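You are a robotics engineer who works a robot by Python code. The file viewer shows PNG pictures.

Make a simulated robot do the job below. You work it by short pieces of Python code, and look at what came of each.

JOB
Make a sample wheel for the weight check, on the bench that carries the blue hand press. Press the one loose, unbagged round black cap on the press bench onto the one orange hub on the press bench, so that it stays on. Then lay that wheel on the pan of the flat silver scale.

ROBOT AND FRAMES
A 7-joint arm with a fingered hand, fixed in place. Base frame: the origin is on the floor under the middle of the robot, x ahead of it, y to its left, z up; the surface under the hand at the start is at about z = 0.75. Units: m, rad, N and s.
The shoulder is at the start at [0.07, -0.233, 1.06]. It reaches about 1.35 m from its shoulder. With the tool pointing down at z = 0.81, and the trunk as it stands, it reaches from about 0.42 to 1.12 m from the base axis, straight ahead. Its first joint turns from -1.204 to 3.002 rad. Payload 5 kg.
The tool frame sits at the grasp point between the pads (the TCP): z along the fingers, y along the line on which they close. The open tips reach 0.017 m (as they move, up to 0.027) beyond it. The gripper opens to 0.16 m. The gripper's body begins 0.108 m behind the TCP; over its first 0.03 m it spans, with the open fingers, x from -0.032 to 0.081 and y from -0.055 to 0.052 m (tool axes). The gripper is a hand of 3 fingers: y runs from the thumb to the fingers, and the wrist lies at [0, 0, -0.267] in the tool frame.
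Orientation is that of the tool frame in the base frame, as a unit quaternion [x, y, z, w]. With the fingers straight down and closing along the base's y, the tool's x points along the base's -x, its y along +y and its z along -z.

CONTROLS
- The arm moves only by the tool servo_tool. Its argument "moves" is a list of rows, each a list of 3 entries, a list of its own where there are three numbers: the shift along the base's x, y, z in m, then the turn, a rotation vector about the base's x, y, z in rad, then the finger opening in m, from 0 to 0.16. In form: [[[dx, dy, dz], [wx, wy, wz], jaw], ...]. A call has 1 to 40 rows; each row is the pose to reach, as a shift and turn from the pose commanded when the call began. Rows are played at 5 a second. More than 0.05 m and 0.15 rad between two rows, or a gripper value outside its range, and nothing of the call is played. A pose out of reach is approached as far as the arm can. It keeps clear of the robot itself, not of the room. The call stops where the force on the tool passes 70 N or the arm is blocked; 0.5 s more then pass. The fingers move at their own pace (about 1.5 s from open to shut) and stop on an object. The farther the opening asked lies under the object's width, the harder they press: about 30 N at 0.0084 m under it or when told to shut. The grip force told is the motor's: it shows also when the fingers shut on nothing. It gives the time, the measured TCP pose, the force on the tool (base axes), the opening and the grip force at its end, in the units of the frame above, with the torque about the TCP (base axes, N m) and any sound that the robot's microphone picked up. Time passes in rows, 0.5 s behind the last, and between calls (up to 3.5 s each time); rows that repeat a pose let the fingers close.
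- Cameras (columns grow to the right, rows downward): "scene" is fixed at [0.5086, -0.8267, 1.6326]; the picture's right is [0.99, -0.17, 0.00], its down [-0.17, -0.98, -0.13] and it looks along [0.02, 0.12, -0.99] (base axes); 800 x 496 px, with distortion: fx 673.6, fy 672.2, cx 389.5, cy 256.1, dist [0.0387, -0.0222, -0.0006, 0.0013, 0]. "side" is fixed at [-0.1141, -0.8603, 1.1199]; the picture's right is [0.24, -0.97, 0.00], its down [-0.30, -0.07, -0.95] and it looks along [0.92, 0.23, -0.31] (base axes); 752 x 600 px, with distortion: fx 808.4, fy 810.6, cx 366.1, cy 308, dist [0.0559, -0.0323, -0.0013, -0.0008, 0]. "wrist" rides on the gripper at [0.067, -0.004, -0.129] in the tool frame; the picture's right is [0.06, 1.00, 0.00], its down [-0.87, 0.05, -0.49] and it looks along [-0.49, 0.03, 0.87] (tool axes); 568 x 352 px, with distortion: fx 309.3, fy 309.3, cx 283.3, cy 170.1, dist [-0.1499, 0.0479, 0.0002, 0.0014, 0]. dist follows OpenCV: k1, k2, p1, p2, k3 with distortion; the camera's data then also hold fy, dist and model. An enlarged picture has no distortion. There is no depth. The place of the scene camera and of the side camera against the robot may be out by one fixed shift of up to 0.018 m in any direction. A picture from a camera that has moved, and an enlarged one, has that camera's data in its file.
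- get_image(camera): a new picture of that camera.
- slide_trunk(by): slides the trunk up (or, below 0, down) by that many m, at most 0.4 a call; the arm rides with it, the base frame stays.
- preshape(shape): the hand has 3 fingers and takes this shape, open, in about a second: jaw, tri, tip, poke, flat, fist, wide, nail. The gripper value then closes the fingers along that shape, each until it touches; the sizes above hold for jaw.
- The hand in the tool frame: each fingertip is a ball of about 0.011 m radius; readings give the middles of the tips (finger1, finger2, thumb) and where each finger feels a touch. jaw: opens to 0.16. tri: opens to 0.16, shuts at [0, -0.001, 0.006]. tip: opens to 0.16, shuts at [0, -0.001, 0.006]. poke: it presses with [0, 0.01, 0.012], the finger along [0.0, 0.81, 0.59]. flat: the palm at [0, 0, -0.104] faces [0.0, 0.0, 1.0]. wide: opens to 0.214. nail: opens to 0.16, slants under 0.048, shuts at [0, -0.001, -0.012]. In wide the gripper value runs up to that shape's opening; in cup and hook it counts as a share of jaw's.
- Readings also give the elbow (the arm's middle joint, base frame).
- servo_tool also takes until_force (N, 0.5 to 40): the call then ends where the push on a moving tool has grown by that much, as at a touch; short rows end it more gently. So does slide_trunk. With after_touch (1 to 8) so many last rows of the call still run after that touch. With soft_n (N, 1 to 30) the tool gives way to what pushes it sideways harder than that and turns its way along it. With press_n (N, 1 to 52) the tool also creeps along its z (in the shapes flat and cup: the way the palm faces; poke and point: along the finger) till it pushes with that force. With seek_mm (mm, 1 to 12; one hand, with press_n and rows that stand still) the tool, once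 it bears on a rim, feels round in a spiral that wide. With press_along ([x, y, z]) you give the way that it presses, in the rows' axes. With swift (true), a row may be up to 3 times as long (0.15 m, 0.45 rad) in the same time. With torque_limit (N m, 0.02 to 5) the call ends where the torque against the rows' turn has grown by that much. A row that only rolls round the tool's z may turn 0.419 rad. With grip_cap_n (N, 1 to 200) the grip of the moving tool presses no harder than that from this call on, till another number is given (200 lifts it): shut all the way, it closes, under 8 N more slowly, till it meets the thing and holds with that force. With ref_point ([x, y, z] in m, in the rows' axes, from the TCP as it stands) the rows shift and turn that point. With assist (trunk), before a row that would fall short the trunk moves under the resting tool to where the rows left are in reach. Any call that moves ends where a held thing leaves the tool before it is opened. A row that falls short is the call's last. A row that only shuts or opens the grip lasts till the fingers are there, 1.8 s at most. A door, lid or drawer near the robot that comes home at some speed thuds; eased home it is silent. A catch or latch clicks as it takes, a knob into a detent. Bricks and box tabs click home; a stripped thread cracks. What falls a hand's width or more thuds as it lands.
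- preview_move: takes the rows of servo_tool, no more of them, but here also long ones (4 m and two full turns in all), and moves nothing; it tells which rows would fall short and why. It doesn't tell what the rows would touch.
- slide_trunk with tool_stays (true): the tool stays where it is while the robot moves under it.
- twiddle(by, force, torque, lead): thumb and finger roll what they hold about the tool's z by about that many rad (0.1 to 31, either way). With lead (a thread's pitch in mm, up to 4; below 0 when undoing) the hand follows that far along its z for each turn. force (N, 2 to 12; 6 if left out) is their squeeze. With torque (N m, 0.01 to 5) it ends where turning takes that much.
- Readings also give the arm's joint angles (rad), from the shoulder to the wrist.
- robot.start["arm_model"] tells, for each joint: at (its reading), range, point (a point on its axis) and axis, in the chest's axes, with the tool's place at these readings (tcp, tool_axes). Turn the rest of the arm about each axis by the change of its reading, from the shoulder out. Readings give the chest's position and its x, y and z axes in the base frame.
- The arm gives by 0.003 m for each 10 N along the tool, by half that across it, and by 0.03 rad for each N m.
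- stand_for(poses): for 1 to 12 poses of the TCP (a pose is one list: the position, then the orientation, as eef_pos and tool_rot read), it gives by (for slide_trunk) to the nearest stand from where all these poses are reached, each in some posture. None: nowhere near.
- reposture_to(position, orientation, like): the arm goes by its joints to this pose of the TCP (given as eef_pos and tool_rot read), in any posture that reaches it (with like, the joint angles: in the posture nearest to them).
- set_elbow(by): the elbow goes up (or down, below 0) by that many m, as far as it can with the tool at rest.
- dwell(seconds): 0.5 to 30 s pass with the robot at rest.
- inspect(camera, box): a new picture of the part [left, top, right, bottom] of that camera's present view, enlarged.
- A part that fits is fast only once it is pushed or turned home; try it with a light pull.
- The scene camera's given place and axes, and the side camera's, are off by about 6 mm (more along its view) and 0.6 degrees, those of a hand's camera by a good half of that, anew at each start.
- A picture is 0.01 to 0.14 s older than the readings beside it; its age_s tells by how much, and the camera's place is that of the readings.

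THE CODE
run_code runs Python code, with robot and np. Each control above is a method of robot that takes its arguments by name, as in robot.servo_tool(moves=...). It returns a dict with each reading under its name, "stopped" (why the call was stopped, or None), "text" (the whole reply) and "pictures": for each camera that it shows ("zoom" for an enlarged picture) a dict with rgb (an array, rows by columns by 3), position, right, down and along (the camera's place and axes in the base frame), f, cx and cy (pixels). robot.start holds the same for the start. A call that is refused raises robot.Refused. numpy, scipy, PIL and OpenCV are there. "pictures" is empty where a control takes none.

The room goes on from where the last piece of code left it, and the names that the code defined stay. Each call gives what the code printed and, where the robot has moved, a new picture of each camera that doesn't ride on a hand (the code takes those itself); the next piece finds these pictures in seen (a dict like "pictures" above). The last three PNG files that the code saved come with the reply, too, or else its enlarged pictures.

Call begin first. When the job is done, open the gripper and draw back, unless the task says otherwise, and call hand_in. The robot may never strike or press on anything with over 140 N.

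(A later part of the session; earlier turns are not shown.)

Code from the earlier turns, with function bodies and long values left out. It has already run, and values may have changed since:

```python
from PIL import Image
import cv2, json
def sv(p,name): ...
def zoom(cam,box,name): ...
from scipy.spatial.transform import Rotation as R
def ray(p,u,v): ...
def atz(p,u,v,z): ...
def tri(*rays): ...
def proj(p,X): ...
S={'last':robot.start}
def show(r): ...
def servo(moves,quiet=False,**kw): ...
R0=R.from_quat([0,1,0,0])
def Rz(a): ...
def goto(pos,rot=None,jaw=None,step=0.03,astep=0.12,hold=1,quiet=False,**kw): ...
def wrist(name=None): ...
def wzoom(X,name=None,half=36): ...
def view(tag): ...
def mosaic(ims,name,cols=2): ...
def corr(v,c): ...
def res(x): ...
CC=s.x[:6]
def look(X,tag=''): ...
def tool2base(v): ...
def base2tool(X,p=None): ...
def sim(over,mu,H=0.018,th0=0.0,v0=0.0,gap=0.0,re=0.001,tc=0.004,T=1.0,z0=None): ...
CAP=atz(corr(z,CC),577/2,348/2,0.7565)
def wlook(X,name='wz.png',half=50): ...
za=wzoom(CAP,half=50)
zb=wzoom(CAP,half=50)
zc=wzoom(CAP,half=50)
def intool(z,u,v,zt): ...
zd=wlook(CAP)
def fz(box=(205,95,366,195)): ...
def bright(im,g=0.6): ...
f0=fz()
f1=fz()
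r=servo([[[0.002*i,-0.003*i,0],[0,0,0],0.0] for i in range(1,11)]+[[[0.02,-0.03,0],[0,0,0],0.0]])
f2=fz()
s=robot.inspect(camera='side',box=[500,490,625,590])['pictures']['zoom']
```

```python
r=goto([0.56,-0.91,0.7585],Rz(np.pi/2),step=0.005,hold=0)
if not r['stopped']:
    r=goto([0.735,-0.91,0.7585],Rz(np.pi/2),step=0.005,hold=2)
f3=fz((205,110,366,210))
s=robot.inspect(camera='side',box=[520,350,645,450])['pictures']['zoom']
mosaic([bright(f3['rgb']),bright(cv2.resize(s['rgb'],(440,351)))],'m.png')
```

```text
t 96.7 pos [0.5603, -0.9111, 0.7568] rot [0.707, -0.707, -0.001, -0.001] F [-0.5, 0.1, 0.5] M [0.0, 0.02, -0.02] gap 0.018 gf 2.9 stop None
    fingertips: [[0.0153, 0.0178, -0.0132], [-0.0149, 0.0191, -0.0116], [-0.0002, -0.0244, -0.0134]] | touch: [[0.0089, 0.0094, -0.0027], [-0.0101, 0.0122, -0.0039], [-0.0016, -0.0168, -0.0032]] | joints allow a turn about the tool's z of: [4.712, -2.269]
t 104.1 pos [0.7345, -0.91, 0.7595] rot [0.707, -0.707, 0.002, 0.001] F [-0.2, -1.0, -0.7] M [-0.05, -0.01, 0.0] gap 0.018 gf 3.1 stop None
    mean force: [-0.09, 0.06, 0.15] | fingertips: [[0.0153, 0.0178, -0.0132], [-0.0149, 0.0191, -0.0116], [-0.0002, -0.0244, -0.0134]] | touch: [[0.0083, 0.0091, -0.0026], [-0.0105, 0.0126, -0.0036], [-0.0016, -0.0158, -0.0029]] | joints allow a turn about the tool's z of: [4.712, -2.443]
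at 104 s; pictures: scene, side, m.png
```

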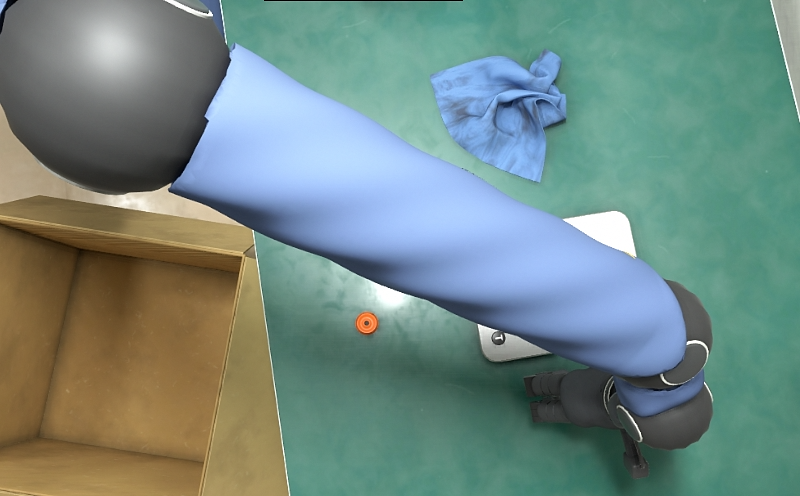

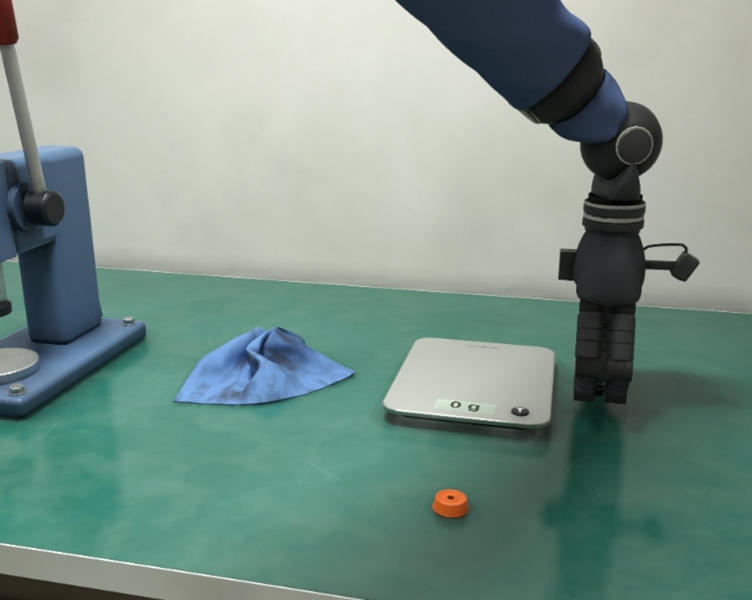

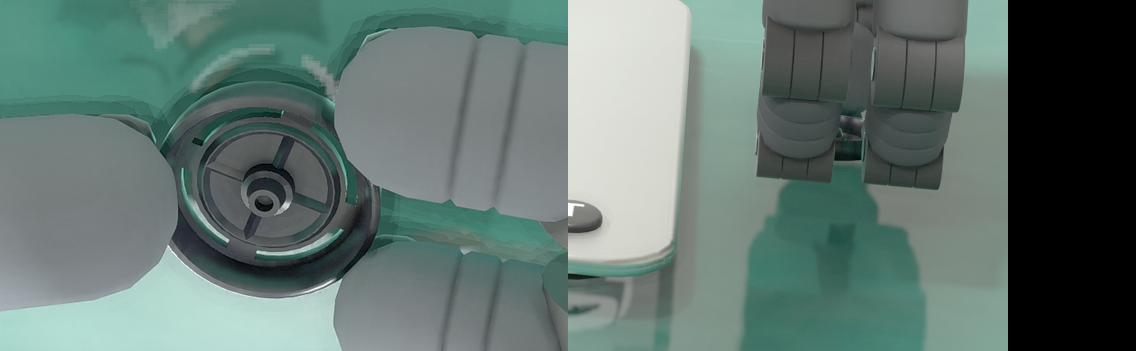

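```python
print(intool(f3,264,205,-0.004),intool(f3,268,191,0.0))
r=goto([0.735,-0.905,0.777],Rz(np.pi/2),step=0.004,hold=0)
if not r['stopped']:
    r=goto([0.738,-0.8585,0.776],Rz(np.pi/2),step=0.004,hold=3)
f4=fz((205,110,366,210))
s=robot.inspect(camera='side',box=[490,330,615,430])['pictures']['zoom']
mosaic([bright(f4['rgb']),bright(cv2.resize(s['rgb'],(440,351)))],'m.png')
```

```text
[-0.00472983 -0.00104976 -0.004     ] [-0.00473   -0.0005453  0.       ]
t 105.5 pos [0.7351, -0.9036, 0.7779] rot [0.707, -0.707, 0.002, 0.001] F [-0.4, 0.2, 0.0] M [0.01, -0.02, -0.03] gap 0.018 gf 3.3 stop None
    fingertips: [[0.0153, 0.0178, -0.0132], [-0.0149, 0.0191, -0.0116], [-0.0002, -0.0244, -0.0134]] | touch: [[0.0089, 0.0085, -0.0025], [-0.0105, 0.0123, -0.0035], [-0.0023, -0.0162, -0.0019]] | joints allow a turn about the tool's z of: [4.712, -2.443]
t 108.6 pos [0.7387, -0.8588, 0.7754] rot [0.707, -0.707, -0.002, 0.001] F [0.5, -0.1, -0.4] M [-0.05, -0.01, 0.05] gap 0.018 gf 2.6 stop None
    mean force: [0.23, 0.01, -0.06] | fingertips: [[0.0153, 0.0178, -0.0132], [-0.0149, 0.0191, -0.0116], [-0.0002, -0.0244, -0.0134]] | touch: [[0.0096, 0.0084, -0.0034], [-0.0098, 0.0121, -0.0039], [-0.0021, -0.0164, -0.0028]] | joints allow a turn about the tool's z of: [4.712, -2.269]
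at 109 s; pictures: scene, side, m.png
```

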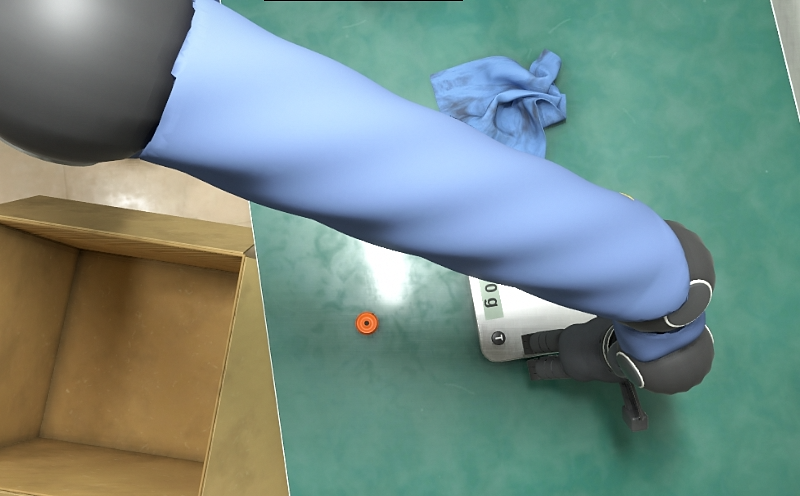

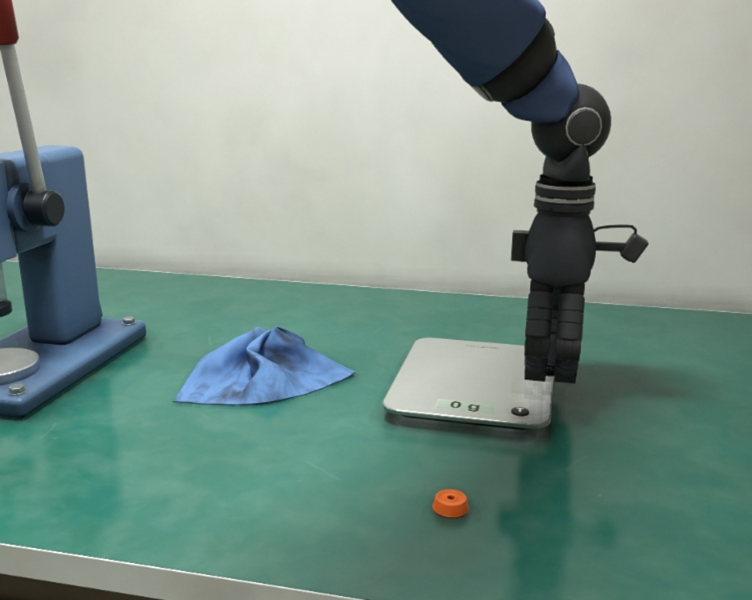

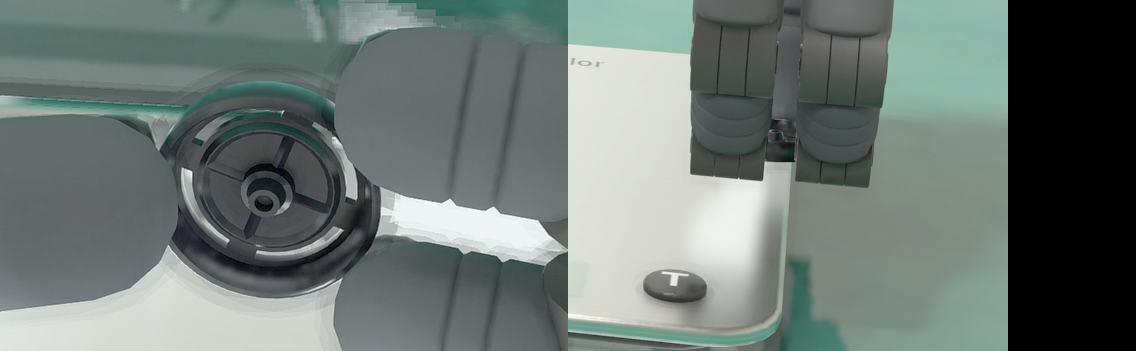

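```python
for nm,zz in (('za',za),('zb',zb),('zc',zc),('zd',zd),('f0',f0),('f2',f2),('f3',f3),('f4',f4)):
    Rt=R.from_quat(zz['q']); print(nm,Rt.inv().apply(zz['position']-zz['eef']).round(4),Rt.inv().apply(zz['along']).round(4),zz['f'],zz['cx'],zz['cy'])
print(intool(f4,264,205,-0.004),intool(f0,263,258,-0.004),intool(zd,259,201,-0.004))
print(atz(corr(f4,CC),60,112,0.7665),atz(corr(f4,CC),264,205,0.7795))
```

```text
za [ 0.0657 -0.0051 -0.1303] [-0.4905  0.0295  0.8709] 1069.3 269.4 189.9
zb [ 0.068  -0.005  -0.1286] [-0.4904  0.0304  0.8709] 1069.3 269.4 186.3
zc [ 0.068  -0.0049 -0.1286] [-0.4905  0.0301  0.8709] 1069.3 269.4 186.3
zd [ 0.0667 -0.0042 -0.1299] [-0.4894  0.0308  0.8715] 1069.3 272.8 207.6
f0 [ 0.0667 -0.0042 -0.1299] [-0.4894  0.0308  0.8715] 1067.3 276.4 264.0
f2 [ 0.0676 -0.0032 -0.1289] [-0.4904  0.0307  0.871 ] 1067.3 276.4 264.0
f3 [ 0.0659 -0.0045 -0.1295] [-0.4887  0.0295  0.8719] 1069.3 276.6 211.2
f4 [ 0.0678 -0.004  -0.1295] [-0.4917  0.0298  0.8703] 1069.3 276.6 211.2
[-0.00331052 -0.00047394 -0.004     ] [-0.00422433 -0.00068435 -0.004     ] [-0.0041378  -0.00073936 -0.004     ]
[ 0.76823992 -0.86139761  0.7665    ] [ 0.73919343 -0.85554955  0.7795    ]
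at 109 s; pictures: none, as the robot has not moved
```

```python
r=servo([[[0,-0.0015,-0.0007*i],[0,0,0],0.0] for i in range(1,14)],until_force=1.5)
f5=fz((205,110,366,210))
s=robot.inspect(camera='side',box=[490,330,615,430])['pictures']['zoom']
mosaic([bright(f5['rgb']),bright(cv2.resize(s['rgb'],(440,351)))],'m.png')
```

```text
t 111.2 pos [0.7364, -0.8601, 0.7686] rot [0.707, -0.707, -0.002, 0.001] F [-0.2, -0.1, 0.0] M [0.04, -0.02, 0.03] gap 0.0185 gf 3.1 stop stopped in row 10: the force on the tool changed by as much as was asked; the commanded pose now lies on the row's line, as far along as the tool got
    fingertips: [[0.015, 0.0172, -0.012], [-0.0149, 0.0191, -0.0116], [-0.0002, -0.0244, -0.0134]] | touch: [[0.0091, 0.0098, -0.0036], [-0.0102, 0.0119, -0.0043], [-0.0022, -0.0159, -0.003]] | joints allow a turn about the tool's z of: [4.712, -2.269] | stopped in row 10: the force on the tool changed by as much as was asked; the commanded pose now lies on the row's line, as far along as the tool got
at 111 s; pictures: scene, side, m.png
```

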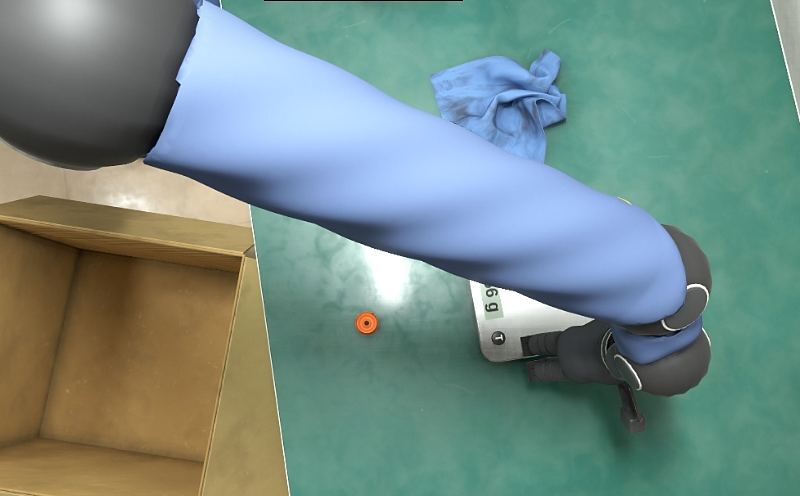

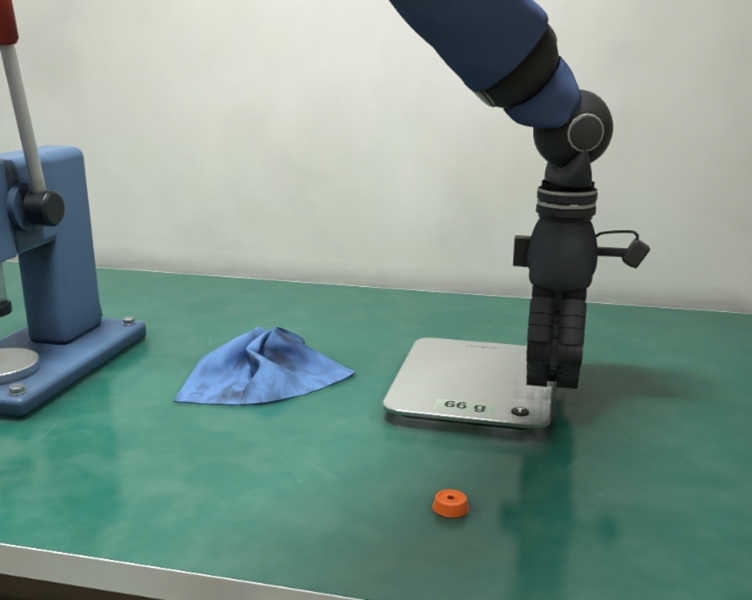

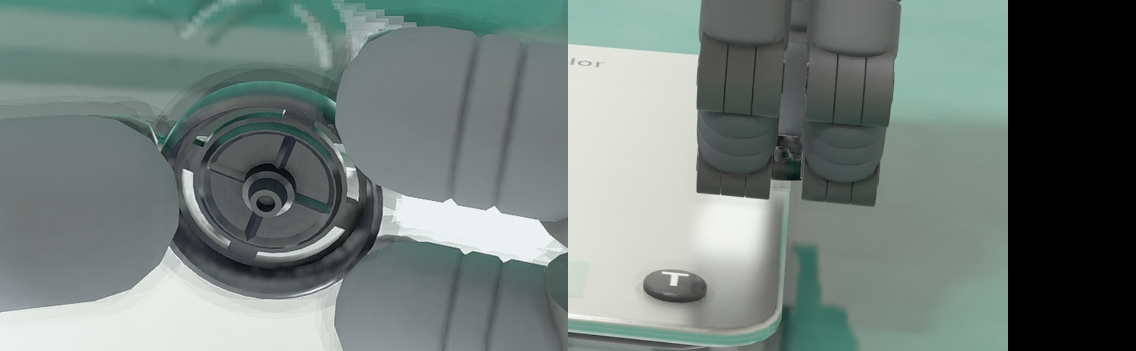

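```python
r=servo([[[0,0,0.0003],[0,0,0],g] for g in (0.022,0.026,0.03,0.036,0.044,0.044)]); S['jaw']=0.044
f6=fz((205,110,366,210))
s=robot.inspect(camera='side',box=[490,330,615,430])['pictures']['zoom']
mosaic([bright(f6['rgb']),bright(cv2.resize(s['rgb'],(440,351)))],'m.png')
```

```text
t 113.9 pos [0.7365, -0.8601, 0.7685] rot [0.707, -0.707, -0.002, 0.001] F [0.4, -0.9, 0.0] M [0.0, 0.01, -0.03] gap 0.0463 gf 0.1 stop None
    mean force: [-0.03, -0.07, -0.2] | fingertips: [[0.0151, 0.0327, -0.0111], [-0.0152, 0.0336, -0.0106], [-0.0001, -0.0342, -0.0124]] | joints allow a turn about the tool's z of: [4.712, -2.269]
at 114 s; pictures: scene, side, m.png
```

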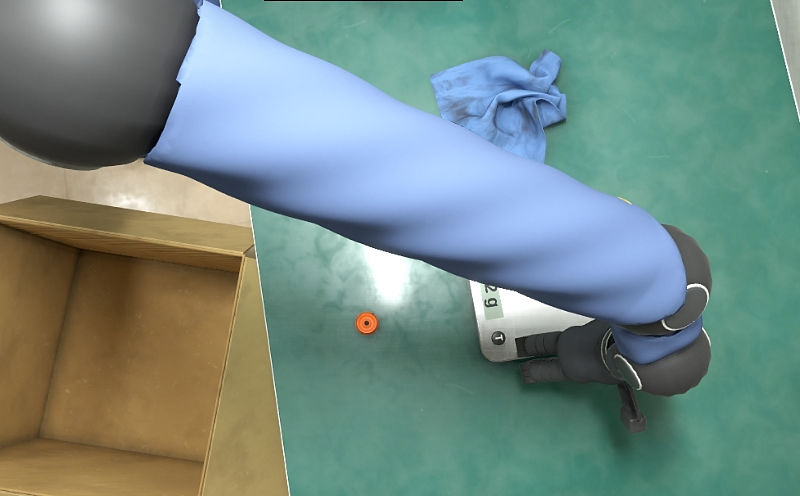

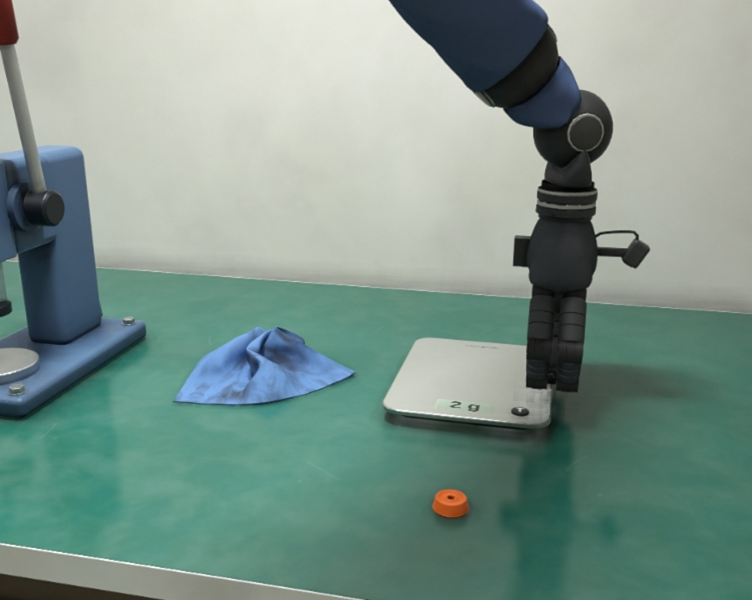

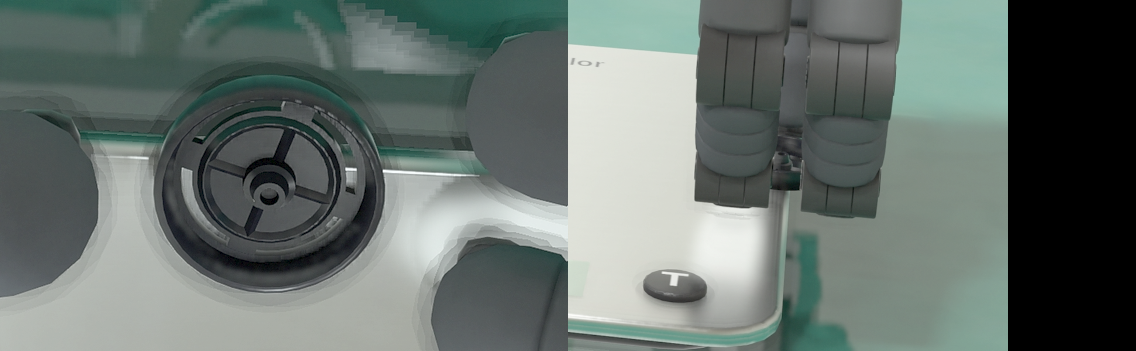

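```python
c=atz(corr(f6,CC),269,195,0.7735); e1=atz(corr(f6,CC),130,157,0.7665); e2=atz(corr(f6,CC),420,172,0.7665)
print(c,e1,e2); CAP=c
r=goto([0.7365,-0.860,0.79],Rz(np.pi/2),step=0.01,hold=0)
r=goto([c[0]+0.032,c[1]+0.046,0.788],Rz(np.pi/2),step=0.015,hold=1)
r=goto([c[0]+0.032,c[1]+0.045,0.7685],Rz(np.pi/2),step=0.004,hold=2,until_force=2)
def two(X,sbox=(490,330,615,430),half=45):
    z=wzoom(X,half=half); s=robot.inspect(camera='side',box=list(sbox))['pictures']['zoom']
    a=cv2.resize(bright(z['rgb']),(852,526),interpolation=cv2.INTER_CUBIC); b=cv2.resize(bright(s['rgb']),(660,526))
    Image.fromarray(np.hstack([a,b])).save('m.png'); return z,s
z,s=two(CAP)
```

```text
[ 0.73691562 -0.85879721  0.7735    ] [ 0.75600287 -0.85973844  0.7665    ] [ 0.71612442 -0.85983166  0.7665    ]
t 115.0 pos [0.7374, -0.8596, 0.7922] rot [0.707, -0.707, -0.002, 0.001] F [-0.4, -0.2, 0.3] M [-0.05, 0.04, -0.01] gap 0.0463 gf 0.1 stop None
    fingertips: [[0.0151, 0.0327, -0.0111], [-0.0152, 0.0336, -0.0106], [-0.0001, -0.0342, -0.0124]] | joints allow a turn about the tool's z of: [4.712, -2.269]
t 116.2 pos [0.7691, -0.8134, 0.7862] rot [-0.706, 0.708, 0.0, 0.001] F [-0.4, 0.6, 0.6] M [0.0, 0.0, 0.01] gap 0.0463 gf 0.1 stop None
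    fingertips: [[0.0151, 0.0327, -0.0111], [-0.0152, 0.0336, -0.0106], [-0.0001, -0.0342, -0.0124]] | joints allow a turn about the tool's z of: [4.538, -2.094]
t 117.8 pos [0.7698, -0.8146, 0.7686] rot [-0.706, 0.708, 0.0, 0.002] F [-0.1, 1.0, -0.7] M [0.0, -0.04, 0.02] gap 0.0463 gf 0.0 stop None
    mean force: [0.13, 0.45, -0.56] | fingertips: [[0.0151, 0.0327, -0.0111], [-0.0152, 0.0336, -0.0106], [-0.0001, -0.0342, -0.0124]] | joints allow a turn about the tool's z of: [4.538, -2.269]
at 118 s; pictures: scene, side, m.png
```

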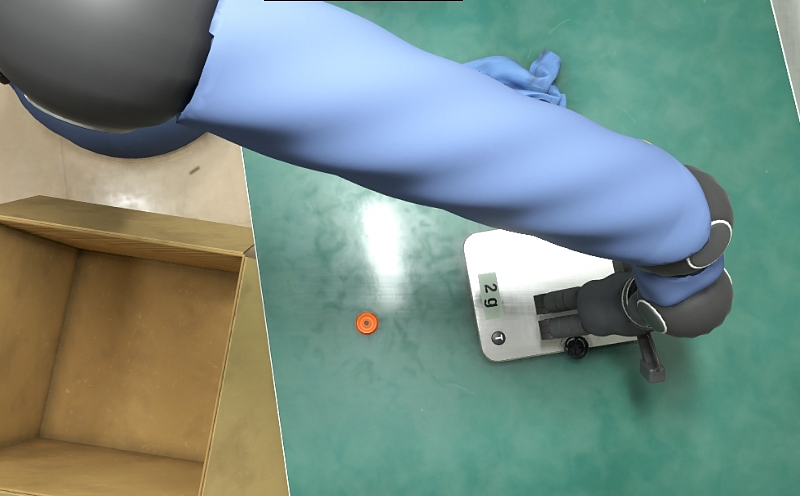

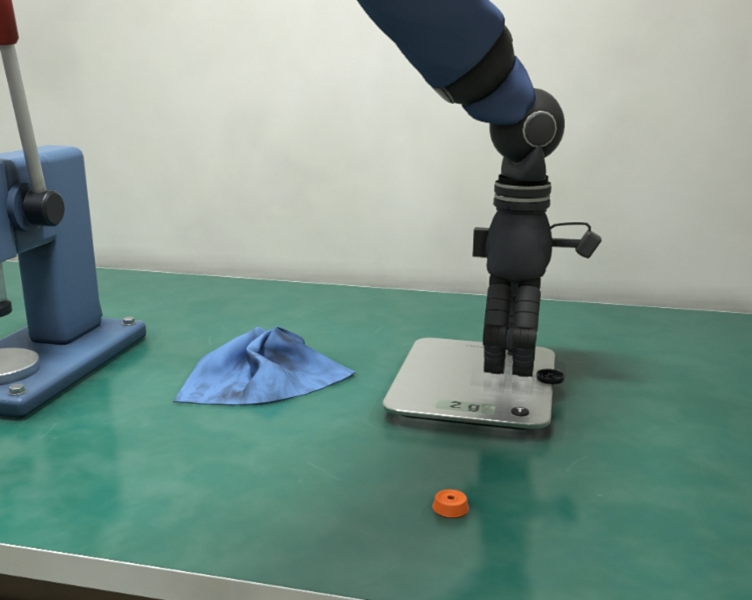

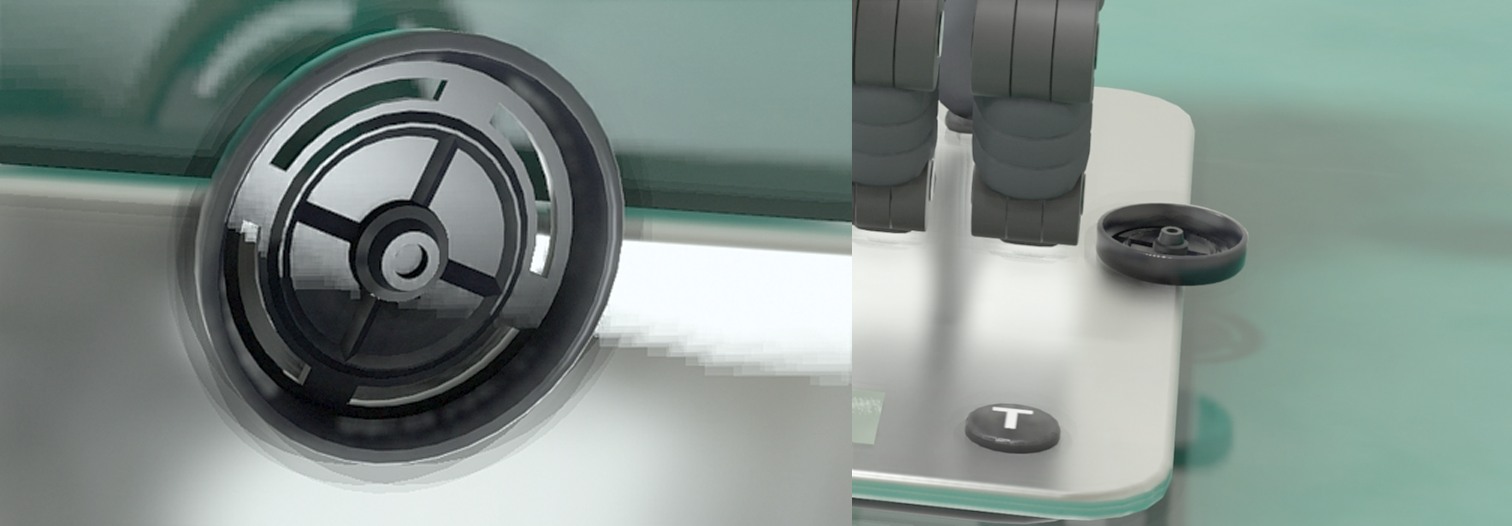

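```python
def capside():
    s=robot.inspect(camera='side',box=[525,355,587,405])['pictures']['zoom']
    g=s['rgb'].astype(float); m=(g.max(2)<75); m[:,:230]=False
    ys,xs=np.nonzero(m); return s,(xs.max(),ys.min(),ys.max(),round(xs.mean(),1),round(ys.mean(),1))
s0,b0=capside(); print(b0); ims=[s0['rgb']]
cur=0.0
for d in (0.004,0.005,0.006,0.007,0.008,0.009):
    st=np.linspace(0,d-cur,5)[1:]
    r=servo([[[0,-x,0],[0,0,0],0.044] for x in st]+[[[0,-(d-cur),0],[0,0,0],0.044]]*2+[[[0,-(d-cur)+0.003,0],[0,0,0],0.044]]*3,quiet=True); cur=d-0.003
    s,b=capside(); print(d,r['eef_pos'],b)
    if abs(b[2]-b0[2])>25: break
ims.append(s['rgb']); mosaic([bright(i) for i in ims],'m.png')
```

```text
(np.int64(480), np.int64(164), np.int64(598), np.float64(339.5), np.float64(268.5))
0.004 [0.7698, -0.8147, 0.7688] (np.int64(480), np.int64(164), np.int64(598), np.float64(339.4), np.float64(268.6))
0.005 [0.7688, -0.8163, 0.7699] (np.int64(486), np.int64(165), np.int64(598), np.float64(341.9), np.float64(269.8))
0.006 [0.7694, -0.8176, 0.768] (np.int64(496), np.int64(165), np.int64(598), np.float64(346.7), np.float64(270.5))
0.007 [0.77, -0.8173, 0.7697] (np.int64(503), np.int64(166), np.int64(598), np.float64(350.3), np.float64(270.7))
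0.008 [0.7687, -0.8188, 0.7686] (np.int64(512), np.int64(166), np.int64(598), np.float64(354.8), np.float64(271.0))
0.009 [0.7686, -0.8199, 0.7701] (np.int64(717), np.int64(290), np.int64(598), np.float64(538.9), np.float64(436.3))
at 129 s; pictures: scene, side, m.png
```

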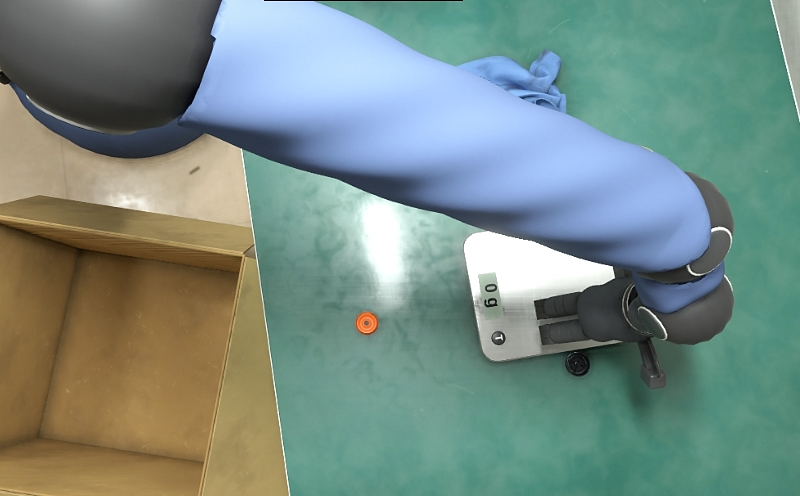

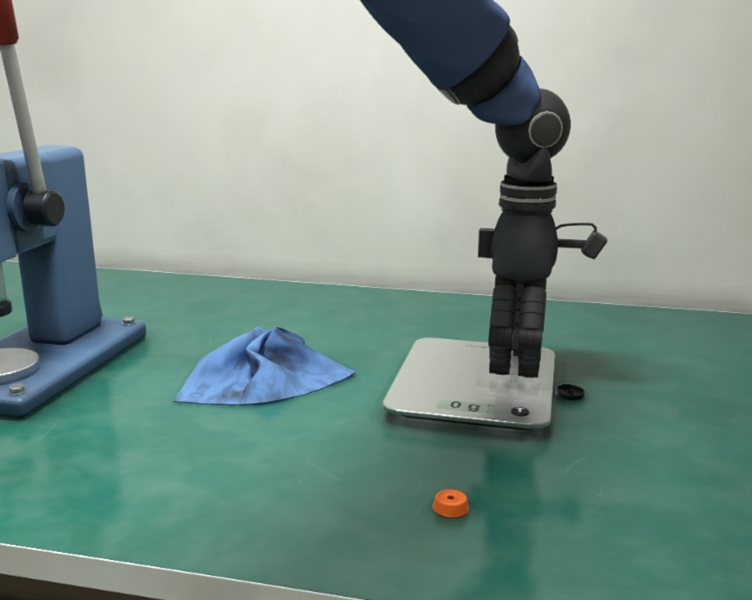

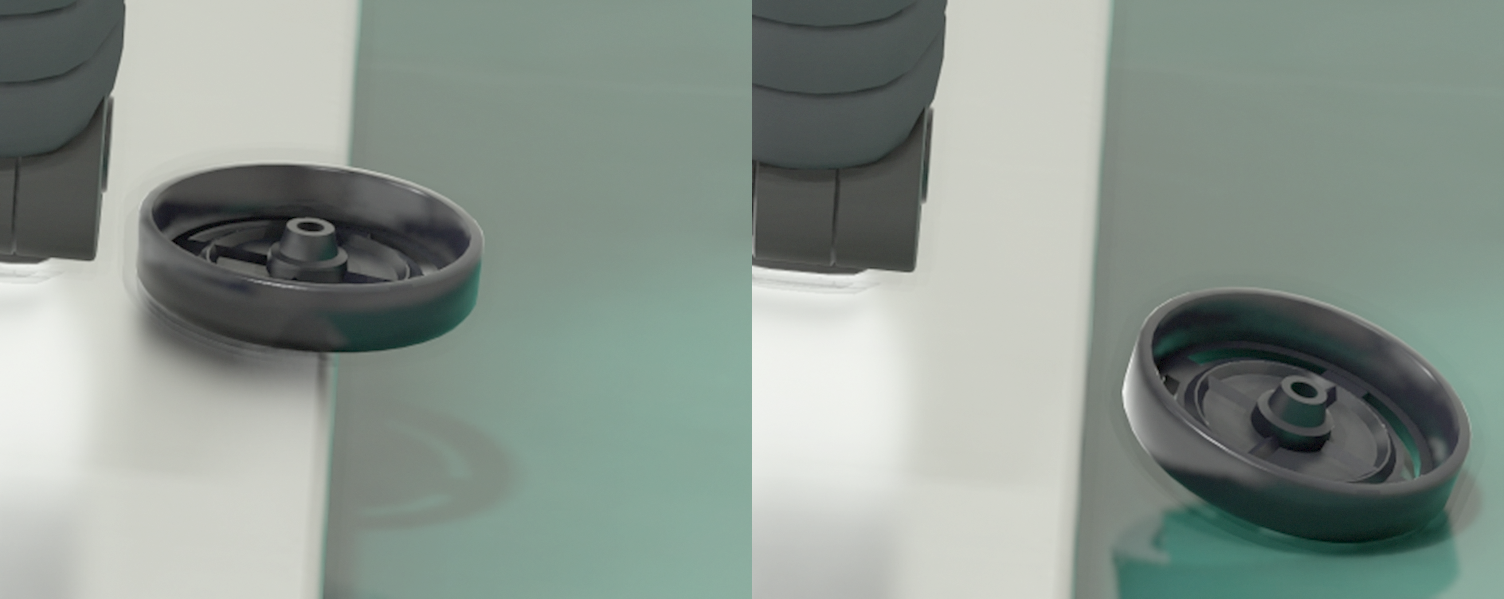

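```python
r=goto([0.76,-0.86,0.81],Rz(np.pi/2),step=0.015,hold=2)
CAP=np.array([0.737,-0.882,0.7565])
z,s=two(CAP,(510,345,635,445))
```

```text
t 130.7 pos [0.7611, -0.8601, 0.8089] rot [0.71, -0.704, 0.002, 0.001] F [-0.3, -0.1, -1.0] M [0.02, -0.04, 0.02] gap 0.0463 gf 0.1 stop None
    mean force: [-0.11, -0.15, 0.22] | fingertips: [[0.0151, 0.0327, -0.0111], [-0.0152, 0.0336, -0.0106], [-0.0001, -0.0342, -0.0124]] | joints allow a turn about the tool's z of: [4.712, -2.269]
at 131 s; pictures: scene, side, m.png
```

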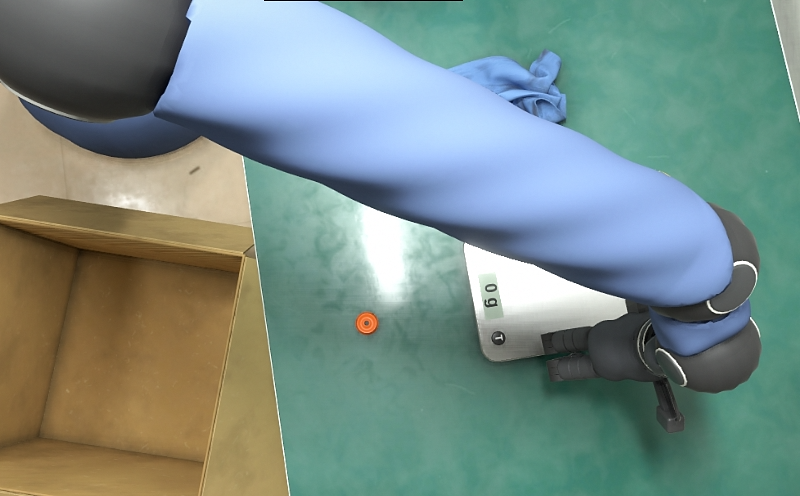

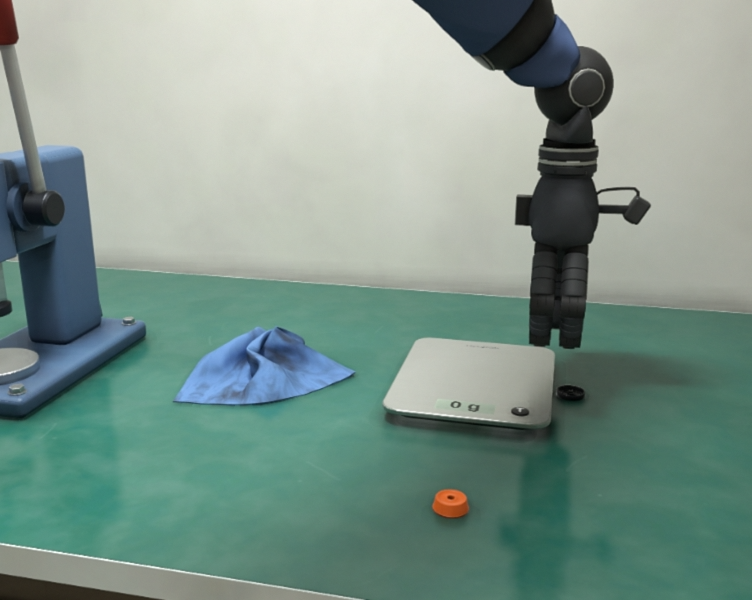

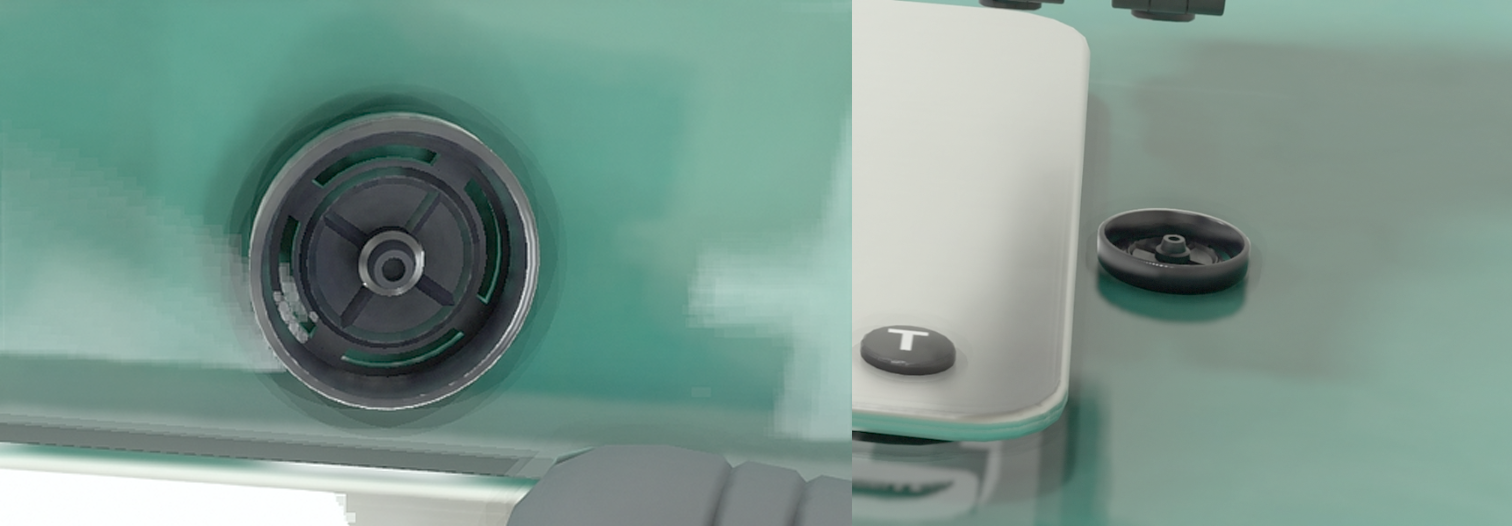

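```python
CAP=atz(corr(z,CC),393/1.5,268/1.5,0.7565); print(CAP)
def simv(x,z,th,mu,vx=0.0,H=0.0175,re=0.001,tc=0.004,zeta=1.0,T=0.7,dt=1e-4):
    x,z,th,mu,vx=[np.array(a,float).copy() for a in np.broadcast_arrays(x,z,th,mu,vx)]
    a=0.0158;h=0.007;c=0.0027;k2=0.0098**2;g=9.81
    vz=0*x;w=0*x;K=1/tc**2*0.5;B=2*zeta/tc*0.5
    P=[(-a+0.0006,-c),(a-0.0006,-c),(a,h-c),(-a,h-c)]
    for i in range(int(T/dt)):
        C,Sn=np.cos(th),np.sin(th); fx=0*x;fz=0*x-g;tq=0*x; cons=[]
        for px,pz in P:
            rx=px*C+pz*Sn; rz=-px*Sn+pz*C
            onp=(x+rx<-re)&(z+rz>H-0.003)
            cons.append((rx,rz,0,1,np.where(onp,H,0)-(z+rz)))
        for ez in (H-re,H-0.006+re):
            dx=-re-x;dz=ez-z; bx=dx*C-dz*Sn; bz=dx*Sn+dz*C
            qx=np.clip(bx,-a,a);qz=np.clip(bz,-c,h-c); d=np.hypot(bx-qx,bz-qz)+1e-9
            nx,nz=(qx-bx)/d,(qz-bz)/d
            ins=d<1e-8; nz=np.where(ins,1,nz); nx=np.where(ins,0,nx); pen=np.where(ins,re+(bz+c),re-d)
            cons.append((qx*C+qz*Sn,-qx*Sn+qz*C,nx*C+nz*Sn,-nx*Sn+nz*C,pen))
        for rx,rz,nx,nz,pen in cons:
            ux=vx+w*rz;uz=vz-w*rx; vn=ux*nx+uz*nz; vt=-ux*nz+uz*nx
            N=np.where(pen>0,np.maximum(0,K*pen-B*vn),0); Ft=-np.clip(1500*vt,-mu*N,mu*N)
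            Fx=N*nx-Ft*nz;Fz=N*nz+Ft*nx; fx+=Fx;fz+=Fz;tq+=rz*Fx-rx*Fz
        vx+=fx*dt;vz+=fz*dt;w+=tq/k2*dt;x+=vx*dt;z+=vz*dt;th+=w*dt
    return np.degrees(th),x
th0=np.radians([0,20,35,45,60,75]); ov=np.array([-6,-4,-2,0,2,4,6,8])*1e-3; hz=np.array([0.005,0.012,0.02]); mus=np.array([0.15,0.3,0.6])
TH,HZ,MU,OV=np.meshgrid(th0,hz,mus,ov,indexing='ij')
zz=0.0175+HZ+0.0027*np.cos(TH)+np.maximum(0,-OV+0.0027*np.sin(TH))*np.tan(TH).clip(0,1.5)
A,X=simv(OV,zz,TH,MU)
for i,t in enumerate(th0):
    for j,h_ in enumerate(hz):
        print(round(np.degrees(t)),h_,' | '.join(' '.join('%4d'%v for v in A[i,j,k]) for k in range(3)))
```

```text
[ 0.73927531 -0.88128903  0.7565    ]
0 0.005    0    0    0    0    0    0    0    0 |    0    0   42   83   57   49   41   38 |    0    0   61   71   83   52   46   42
0 0.012    0    0    0   83    0    0    0    0 |    0    0   56   63   59   52   41   37 |    0    0   68   68   60   52   46   41
0 0.02    0    0    0   83  180   83    0    0 |    0    0   60  180  180   54   41   36 |    0    0   72  180  180   54   47   42
20 0.005    0    0    0    0    0    0    0    0 |    0    0    1   46   56   54   44   40 |    0    0    0   64   60   55   49   44
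20 0.012    0    0    0    0    0    0    0    0 |    0    0    1   49   58   55   44   39 |    0    0    0   60   60   57   50   45
20 0.02    0    0    0    0    0    0    0    0 |    0    0   51   51   61   56   43   38 |    0    0    0   57   63   58   51   45
35 0.005    0    0    0    0    0    0    0    0 |    0   59    0    0   44   45   39   37 |    0    0    0   56   62   55   48   43
35 0.012    0    0    0    0    0    0    0    0 |    0   58    0    0   50   45   36   35 |    0    0    1   56   64   55   48   43
35 0.02    0    0    0    0    0    0    0    0 |    0   48    0    0   51   46   34   25 |    0    0    1   56   66   55   48   43
45 0.005    0    0    0    0    0    0    0    0 |   44   38    0    0   40   47   39   42 |    0    0   52   50   57   54   48   43
45 0.012    0    0    0    0    0    0    0    0 |   58    0    0    0   43   45   38   41 |    0   63   46   49   57   53   48   43
45 0.02    0    0    0    0    0    0    0    0 |   60    0    0    0   47   43   37   41 |    0   64   41   49   58   53   48   43
60 0.005    0    0    0    0    0    0    0    0 |   59    0    0    0   59   58   50   48 |    0   67   36   52   62   59   54   49
60 0.012    0    0    0    0    0    0    0    0 |   54    0    0    0   60   58   51   48 |    0   65   26   52   63   59   54   49
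60 0.02    0    0    0    0    0    0    0    0 |   41    0    0    0   60   58   52   48 |    0   83    0   53   63   59   54   49
75 0.005    0    0    0    0   73   69    0    0 |    0    0    0   36   74   70   64   58 |    0    0   41   61   75   70   64   59
75 0.012    0    0    0    0   72    0    0    0 |    0    0    0    0   75   70   64   58 |    0    0   26   60   75   70   64   59
75 0.02    0    0    0    0   69    0    0    0 |    0    0    0    0   75   70   63   58 |    0    0    0   60   76   70   64   59
at 131 s; pictures: none, as the robot has not moved
```

```python
def Rxt(a): return R.from_rotvec([a,0,0])*R0
r=goto([0.74,-0.86,0.84],Rz(np.pi/2),hold=0)
r=goto([0.74,-0.86,0.84],R0,hold=0)
r=robot.preshape(shape='tip'); S['last']=r
r=goto([0.7393,-0.856,0.82],Rxt(np.radians(20)),jaw=0.05,hold=4); print(r['joint angles'],r['elbow'])
def tips():
    return np.array([tool2base(t) for t in S['last']['fingertips']])
print(tips().round(4))
th=tips()[2]; e=np.array(S['last']['eef_pos'])
r=goto(e+np.array([CAP[0],CAP[1]-0.006,0.778])-th,Rxt(np.radians(20)),step=0.006,hold=2,until_force=2)
print(tips().round(4))
z,s=two(CAP,(500,330,625,430),half=60)
```

```text
t 131.6 pos [0.7391, -0.8608, 0.839] rot [0.707, -0.707, 0.003, 0.002] F [0.6, -0.8, -0.9] M [-0.01, -0.01, -0.05] gap 0.0463 gf 0.1 stop None
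    fingertips: [[0.0151, 0.0327, -0.0111], [-0.0152, 0.0336, -0.0106], [-0.0001, -0.0342, -0.0124]] | joints allow a turn about the tool's z of: [4.712, -2.094]
t 134.8 pos [0.7395, -0.8593, 0.842] rot [0.001, 1.0, 0.002, 0.001] F [-0.2, -0.9, -0.3] M [-0.01, -0.01, -0.01] gap 0.0463 gf 0.1 stop None
    fingertips: [[0.0151, 0.0327, -0.0111], [-0.0152, 0.0336, -0.0106], [-0.0001, -0.0342, -0.0124]] | joints allow a turn about the tool's z of: [3.142, -3.665]
t 137.6 pos [0.7412, -0.8576, 0.8181] rot [-0.001, 0.985, 0.172, 0.002] F [-0.1, 0.4, 0.2] M [0.0, 0.04, 0.01] gap 0.0605 gf 2.2 stop None
    mean force: [0.04, 0.22, -0.27] | fingertips: [[0.0144, 0.0375, 0.0065], [-0.0147, 0.0376, 0.0057], [0.0001, -0.0452, 0.0055]] | joints allow a turn about the tool's z of: [3.491, -5.061]
[-0.946, 2.271, 0.138, 0.855, -1.101, 1.22, -0.105] [0.3902, -0.6613, 1.244]
[[ 0.7267 -0.8201  0.8246]
 [ 0.7558 -0.8203  0.8255]
 [ 0.7412 -0.8983  0.7976]]
t 139.1 pos [0.7389, -0.8445, 0.8012] rot [-0.001, 0.985, 0.172, 0.002] F [-0.5, -0.8, 0.6] M [-0.02, -0.01, 0.0] gap 0.05 gf 0.0 stop None
    mean force: [-0.46, -0.1, 0.21] | fingertips: [[0.0152, 0.0358, 0.0061], [-0.0155, 0.0356, 0.0063], [-0.0007, -0.0371, 0.0046]] | joints allow a turn about the tool's z of: [3.316, -4.887]
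[[ 0.7236 -0.8088  0.8075]
 [ 0.7543 -0.8089  0.8074]
 [ 0.7397 -0.8778  0.7843]]
at 139 s; pictures: scene, side, m.png
```

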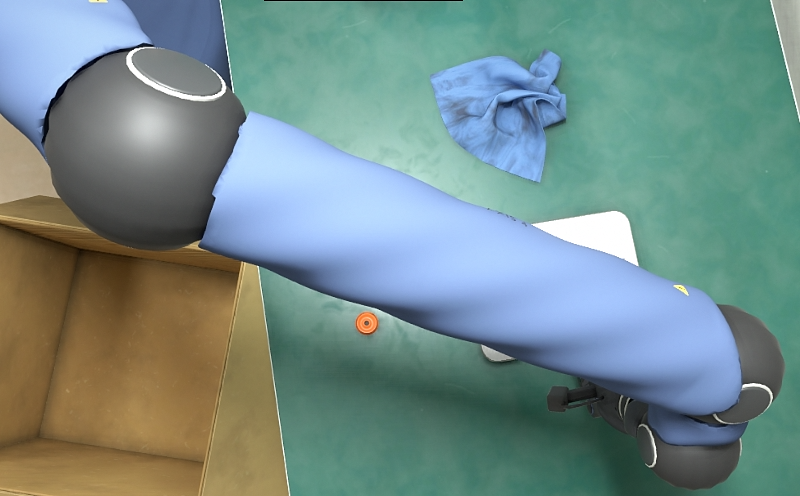

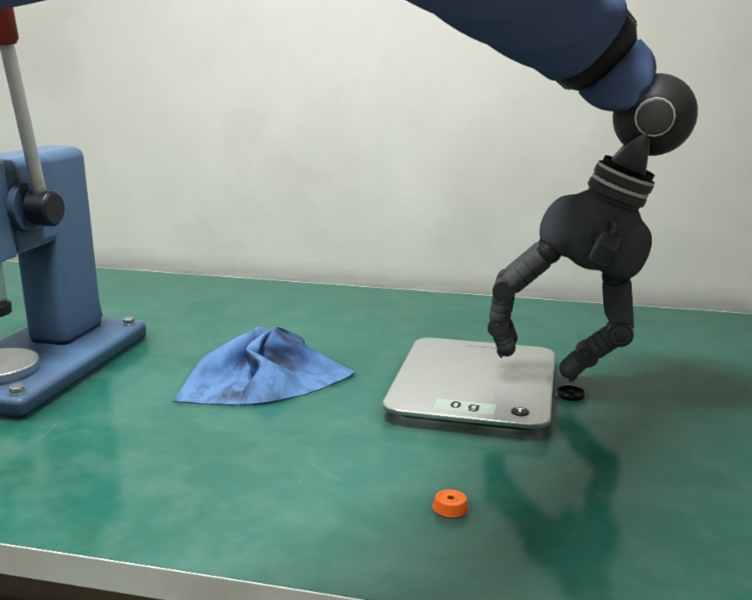

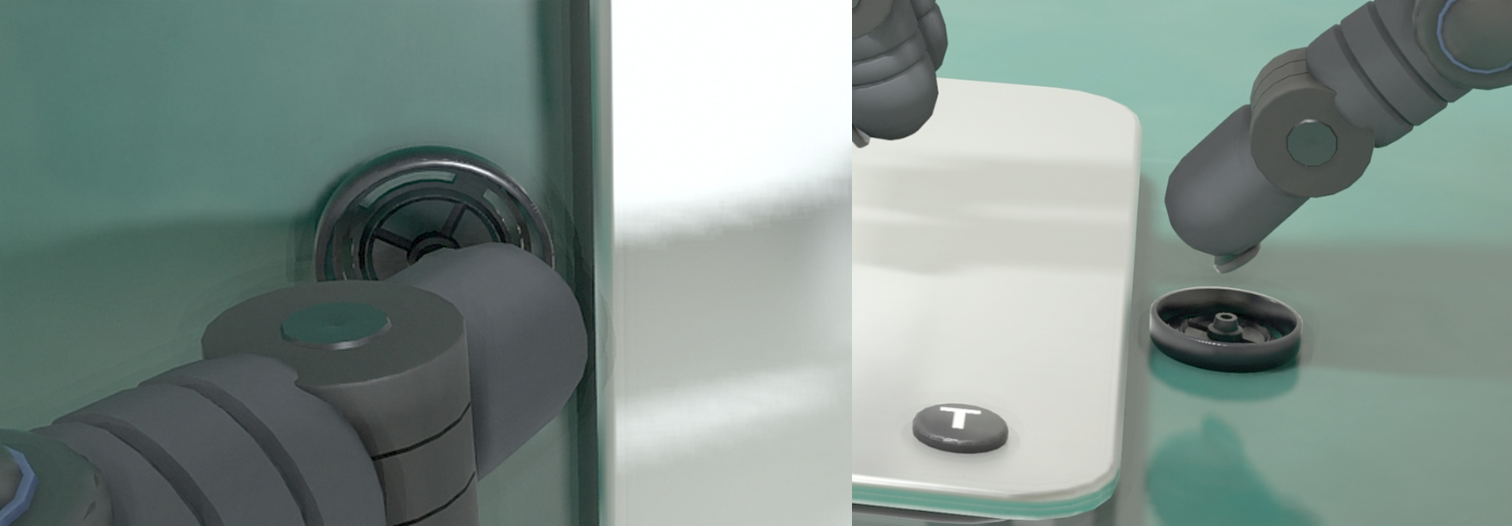

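```python
r=servo([[[0,-0.001,-0.0015*i],[0,0,0],0.05] for i in range(1,14)],until_force=1.2)
print(tips().round(4))
z,s=two(CAP,(520,340,620,420),half=60)
```

```text
t 141.9 pos [0.7373, -0.8474, 0.7856] rot [0.0, 0.985, 0.172, 0.002] F [0.4, -0.2, 0.5] M [-0.02, 0.03, 0.02] gap 0.0499 gf 0.1 stop stopped in row 11: the force on the tool changed by as much as was asked; the commanded pose now lies on the row's line, as far along as the tool got
    fingertips: [[0.0152, 0.0358, 0.0061], [-0.0155, 0.0356, 0.0063], [-0.0007, -0.0371, 0.0046]] | touch: [-, -, [-0.0008, -0.0402, 0.0196]] | joints allow a turn about the tool's z of: [3.316, -4.887] | stopped in row 11: the force on the tool changed by as much as was asked; the commanded pose now lies on the row's line, as far along as the tool got
[[ 0.7221 -0.8116  0.7919]
 [ 0.7528 -0.8118  0.7918]
 [ 0.738  -0.8807  0.7687]]
at 142 s; pictures: scene, side, m.png
```

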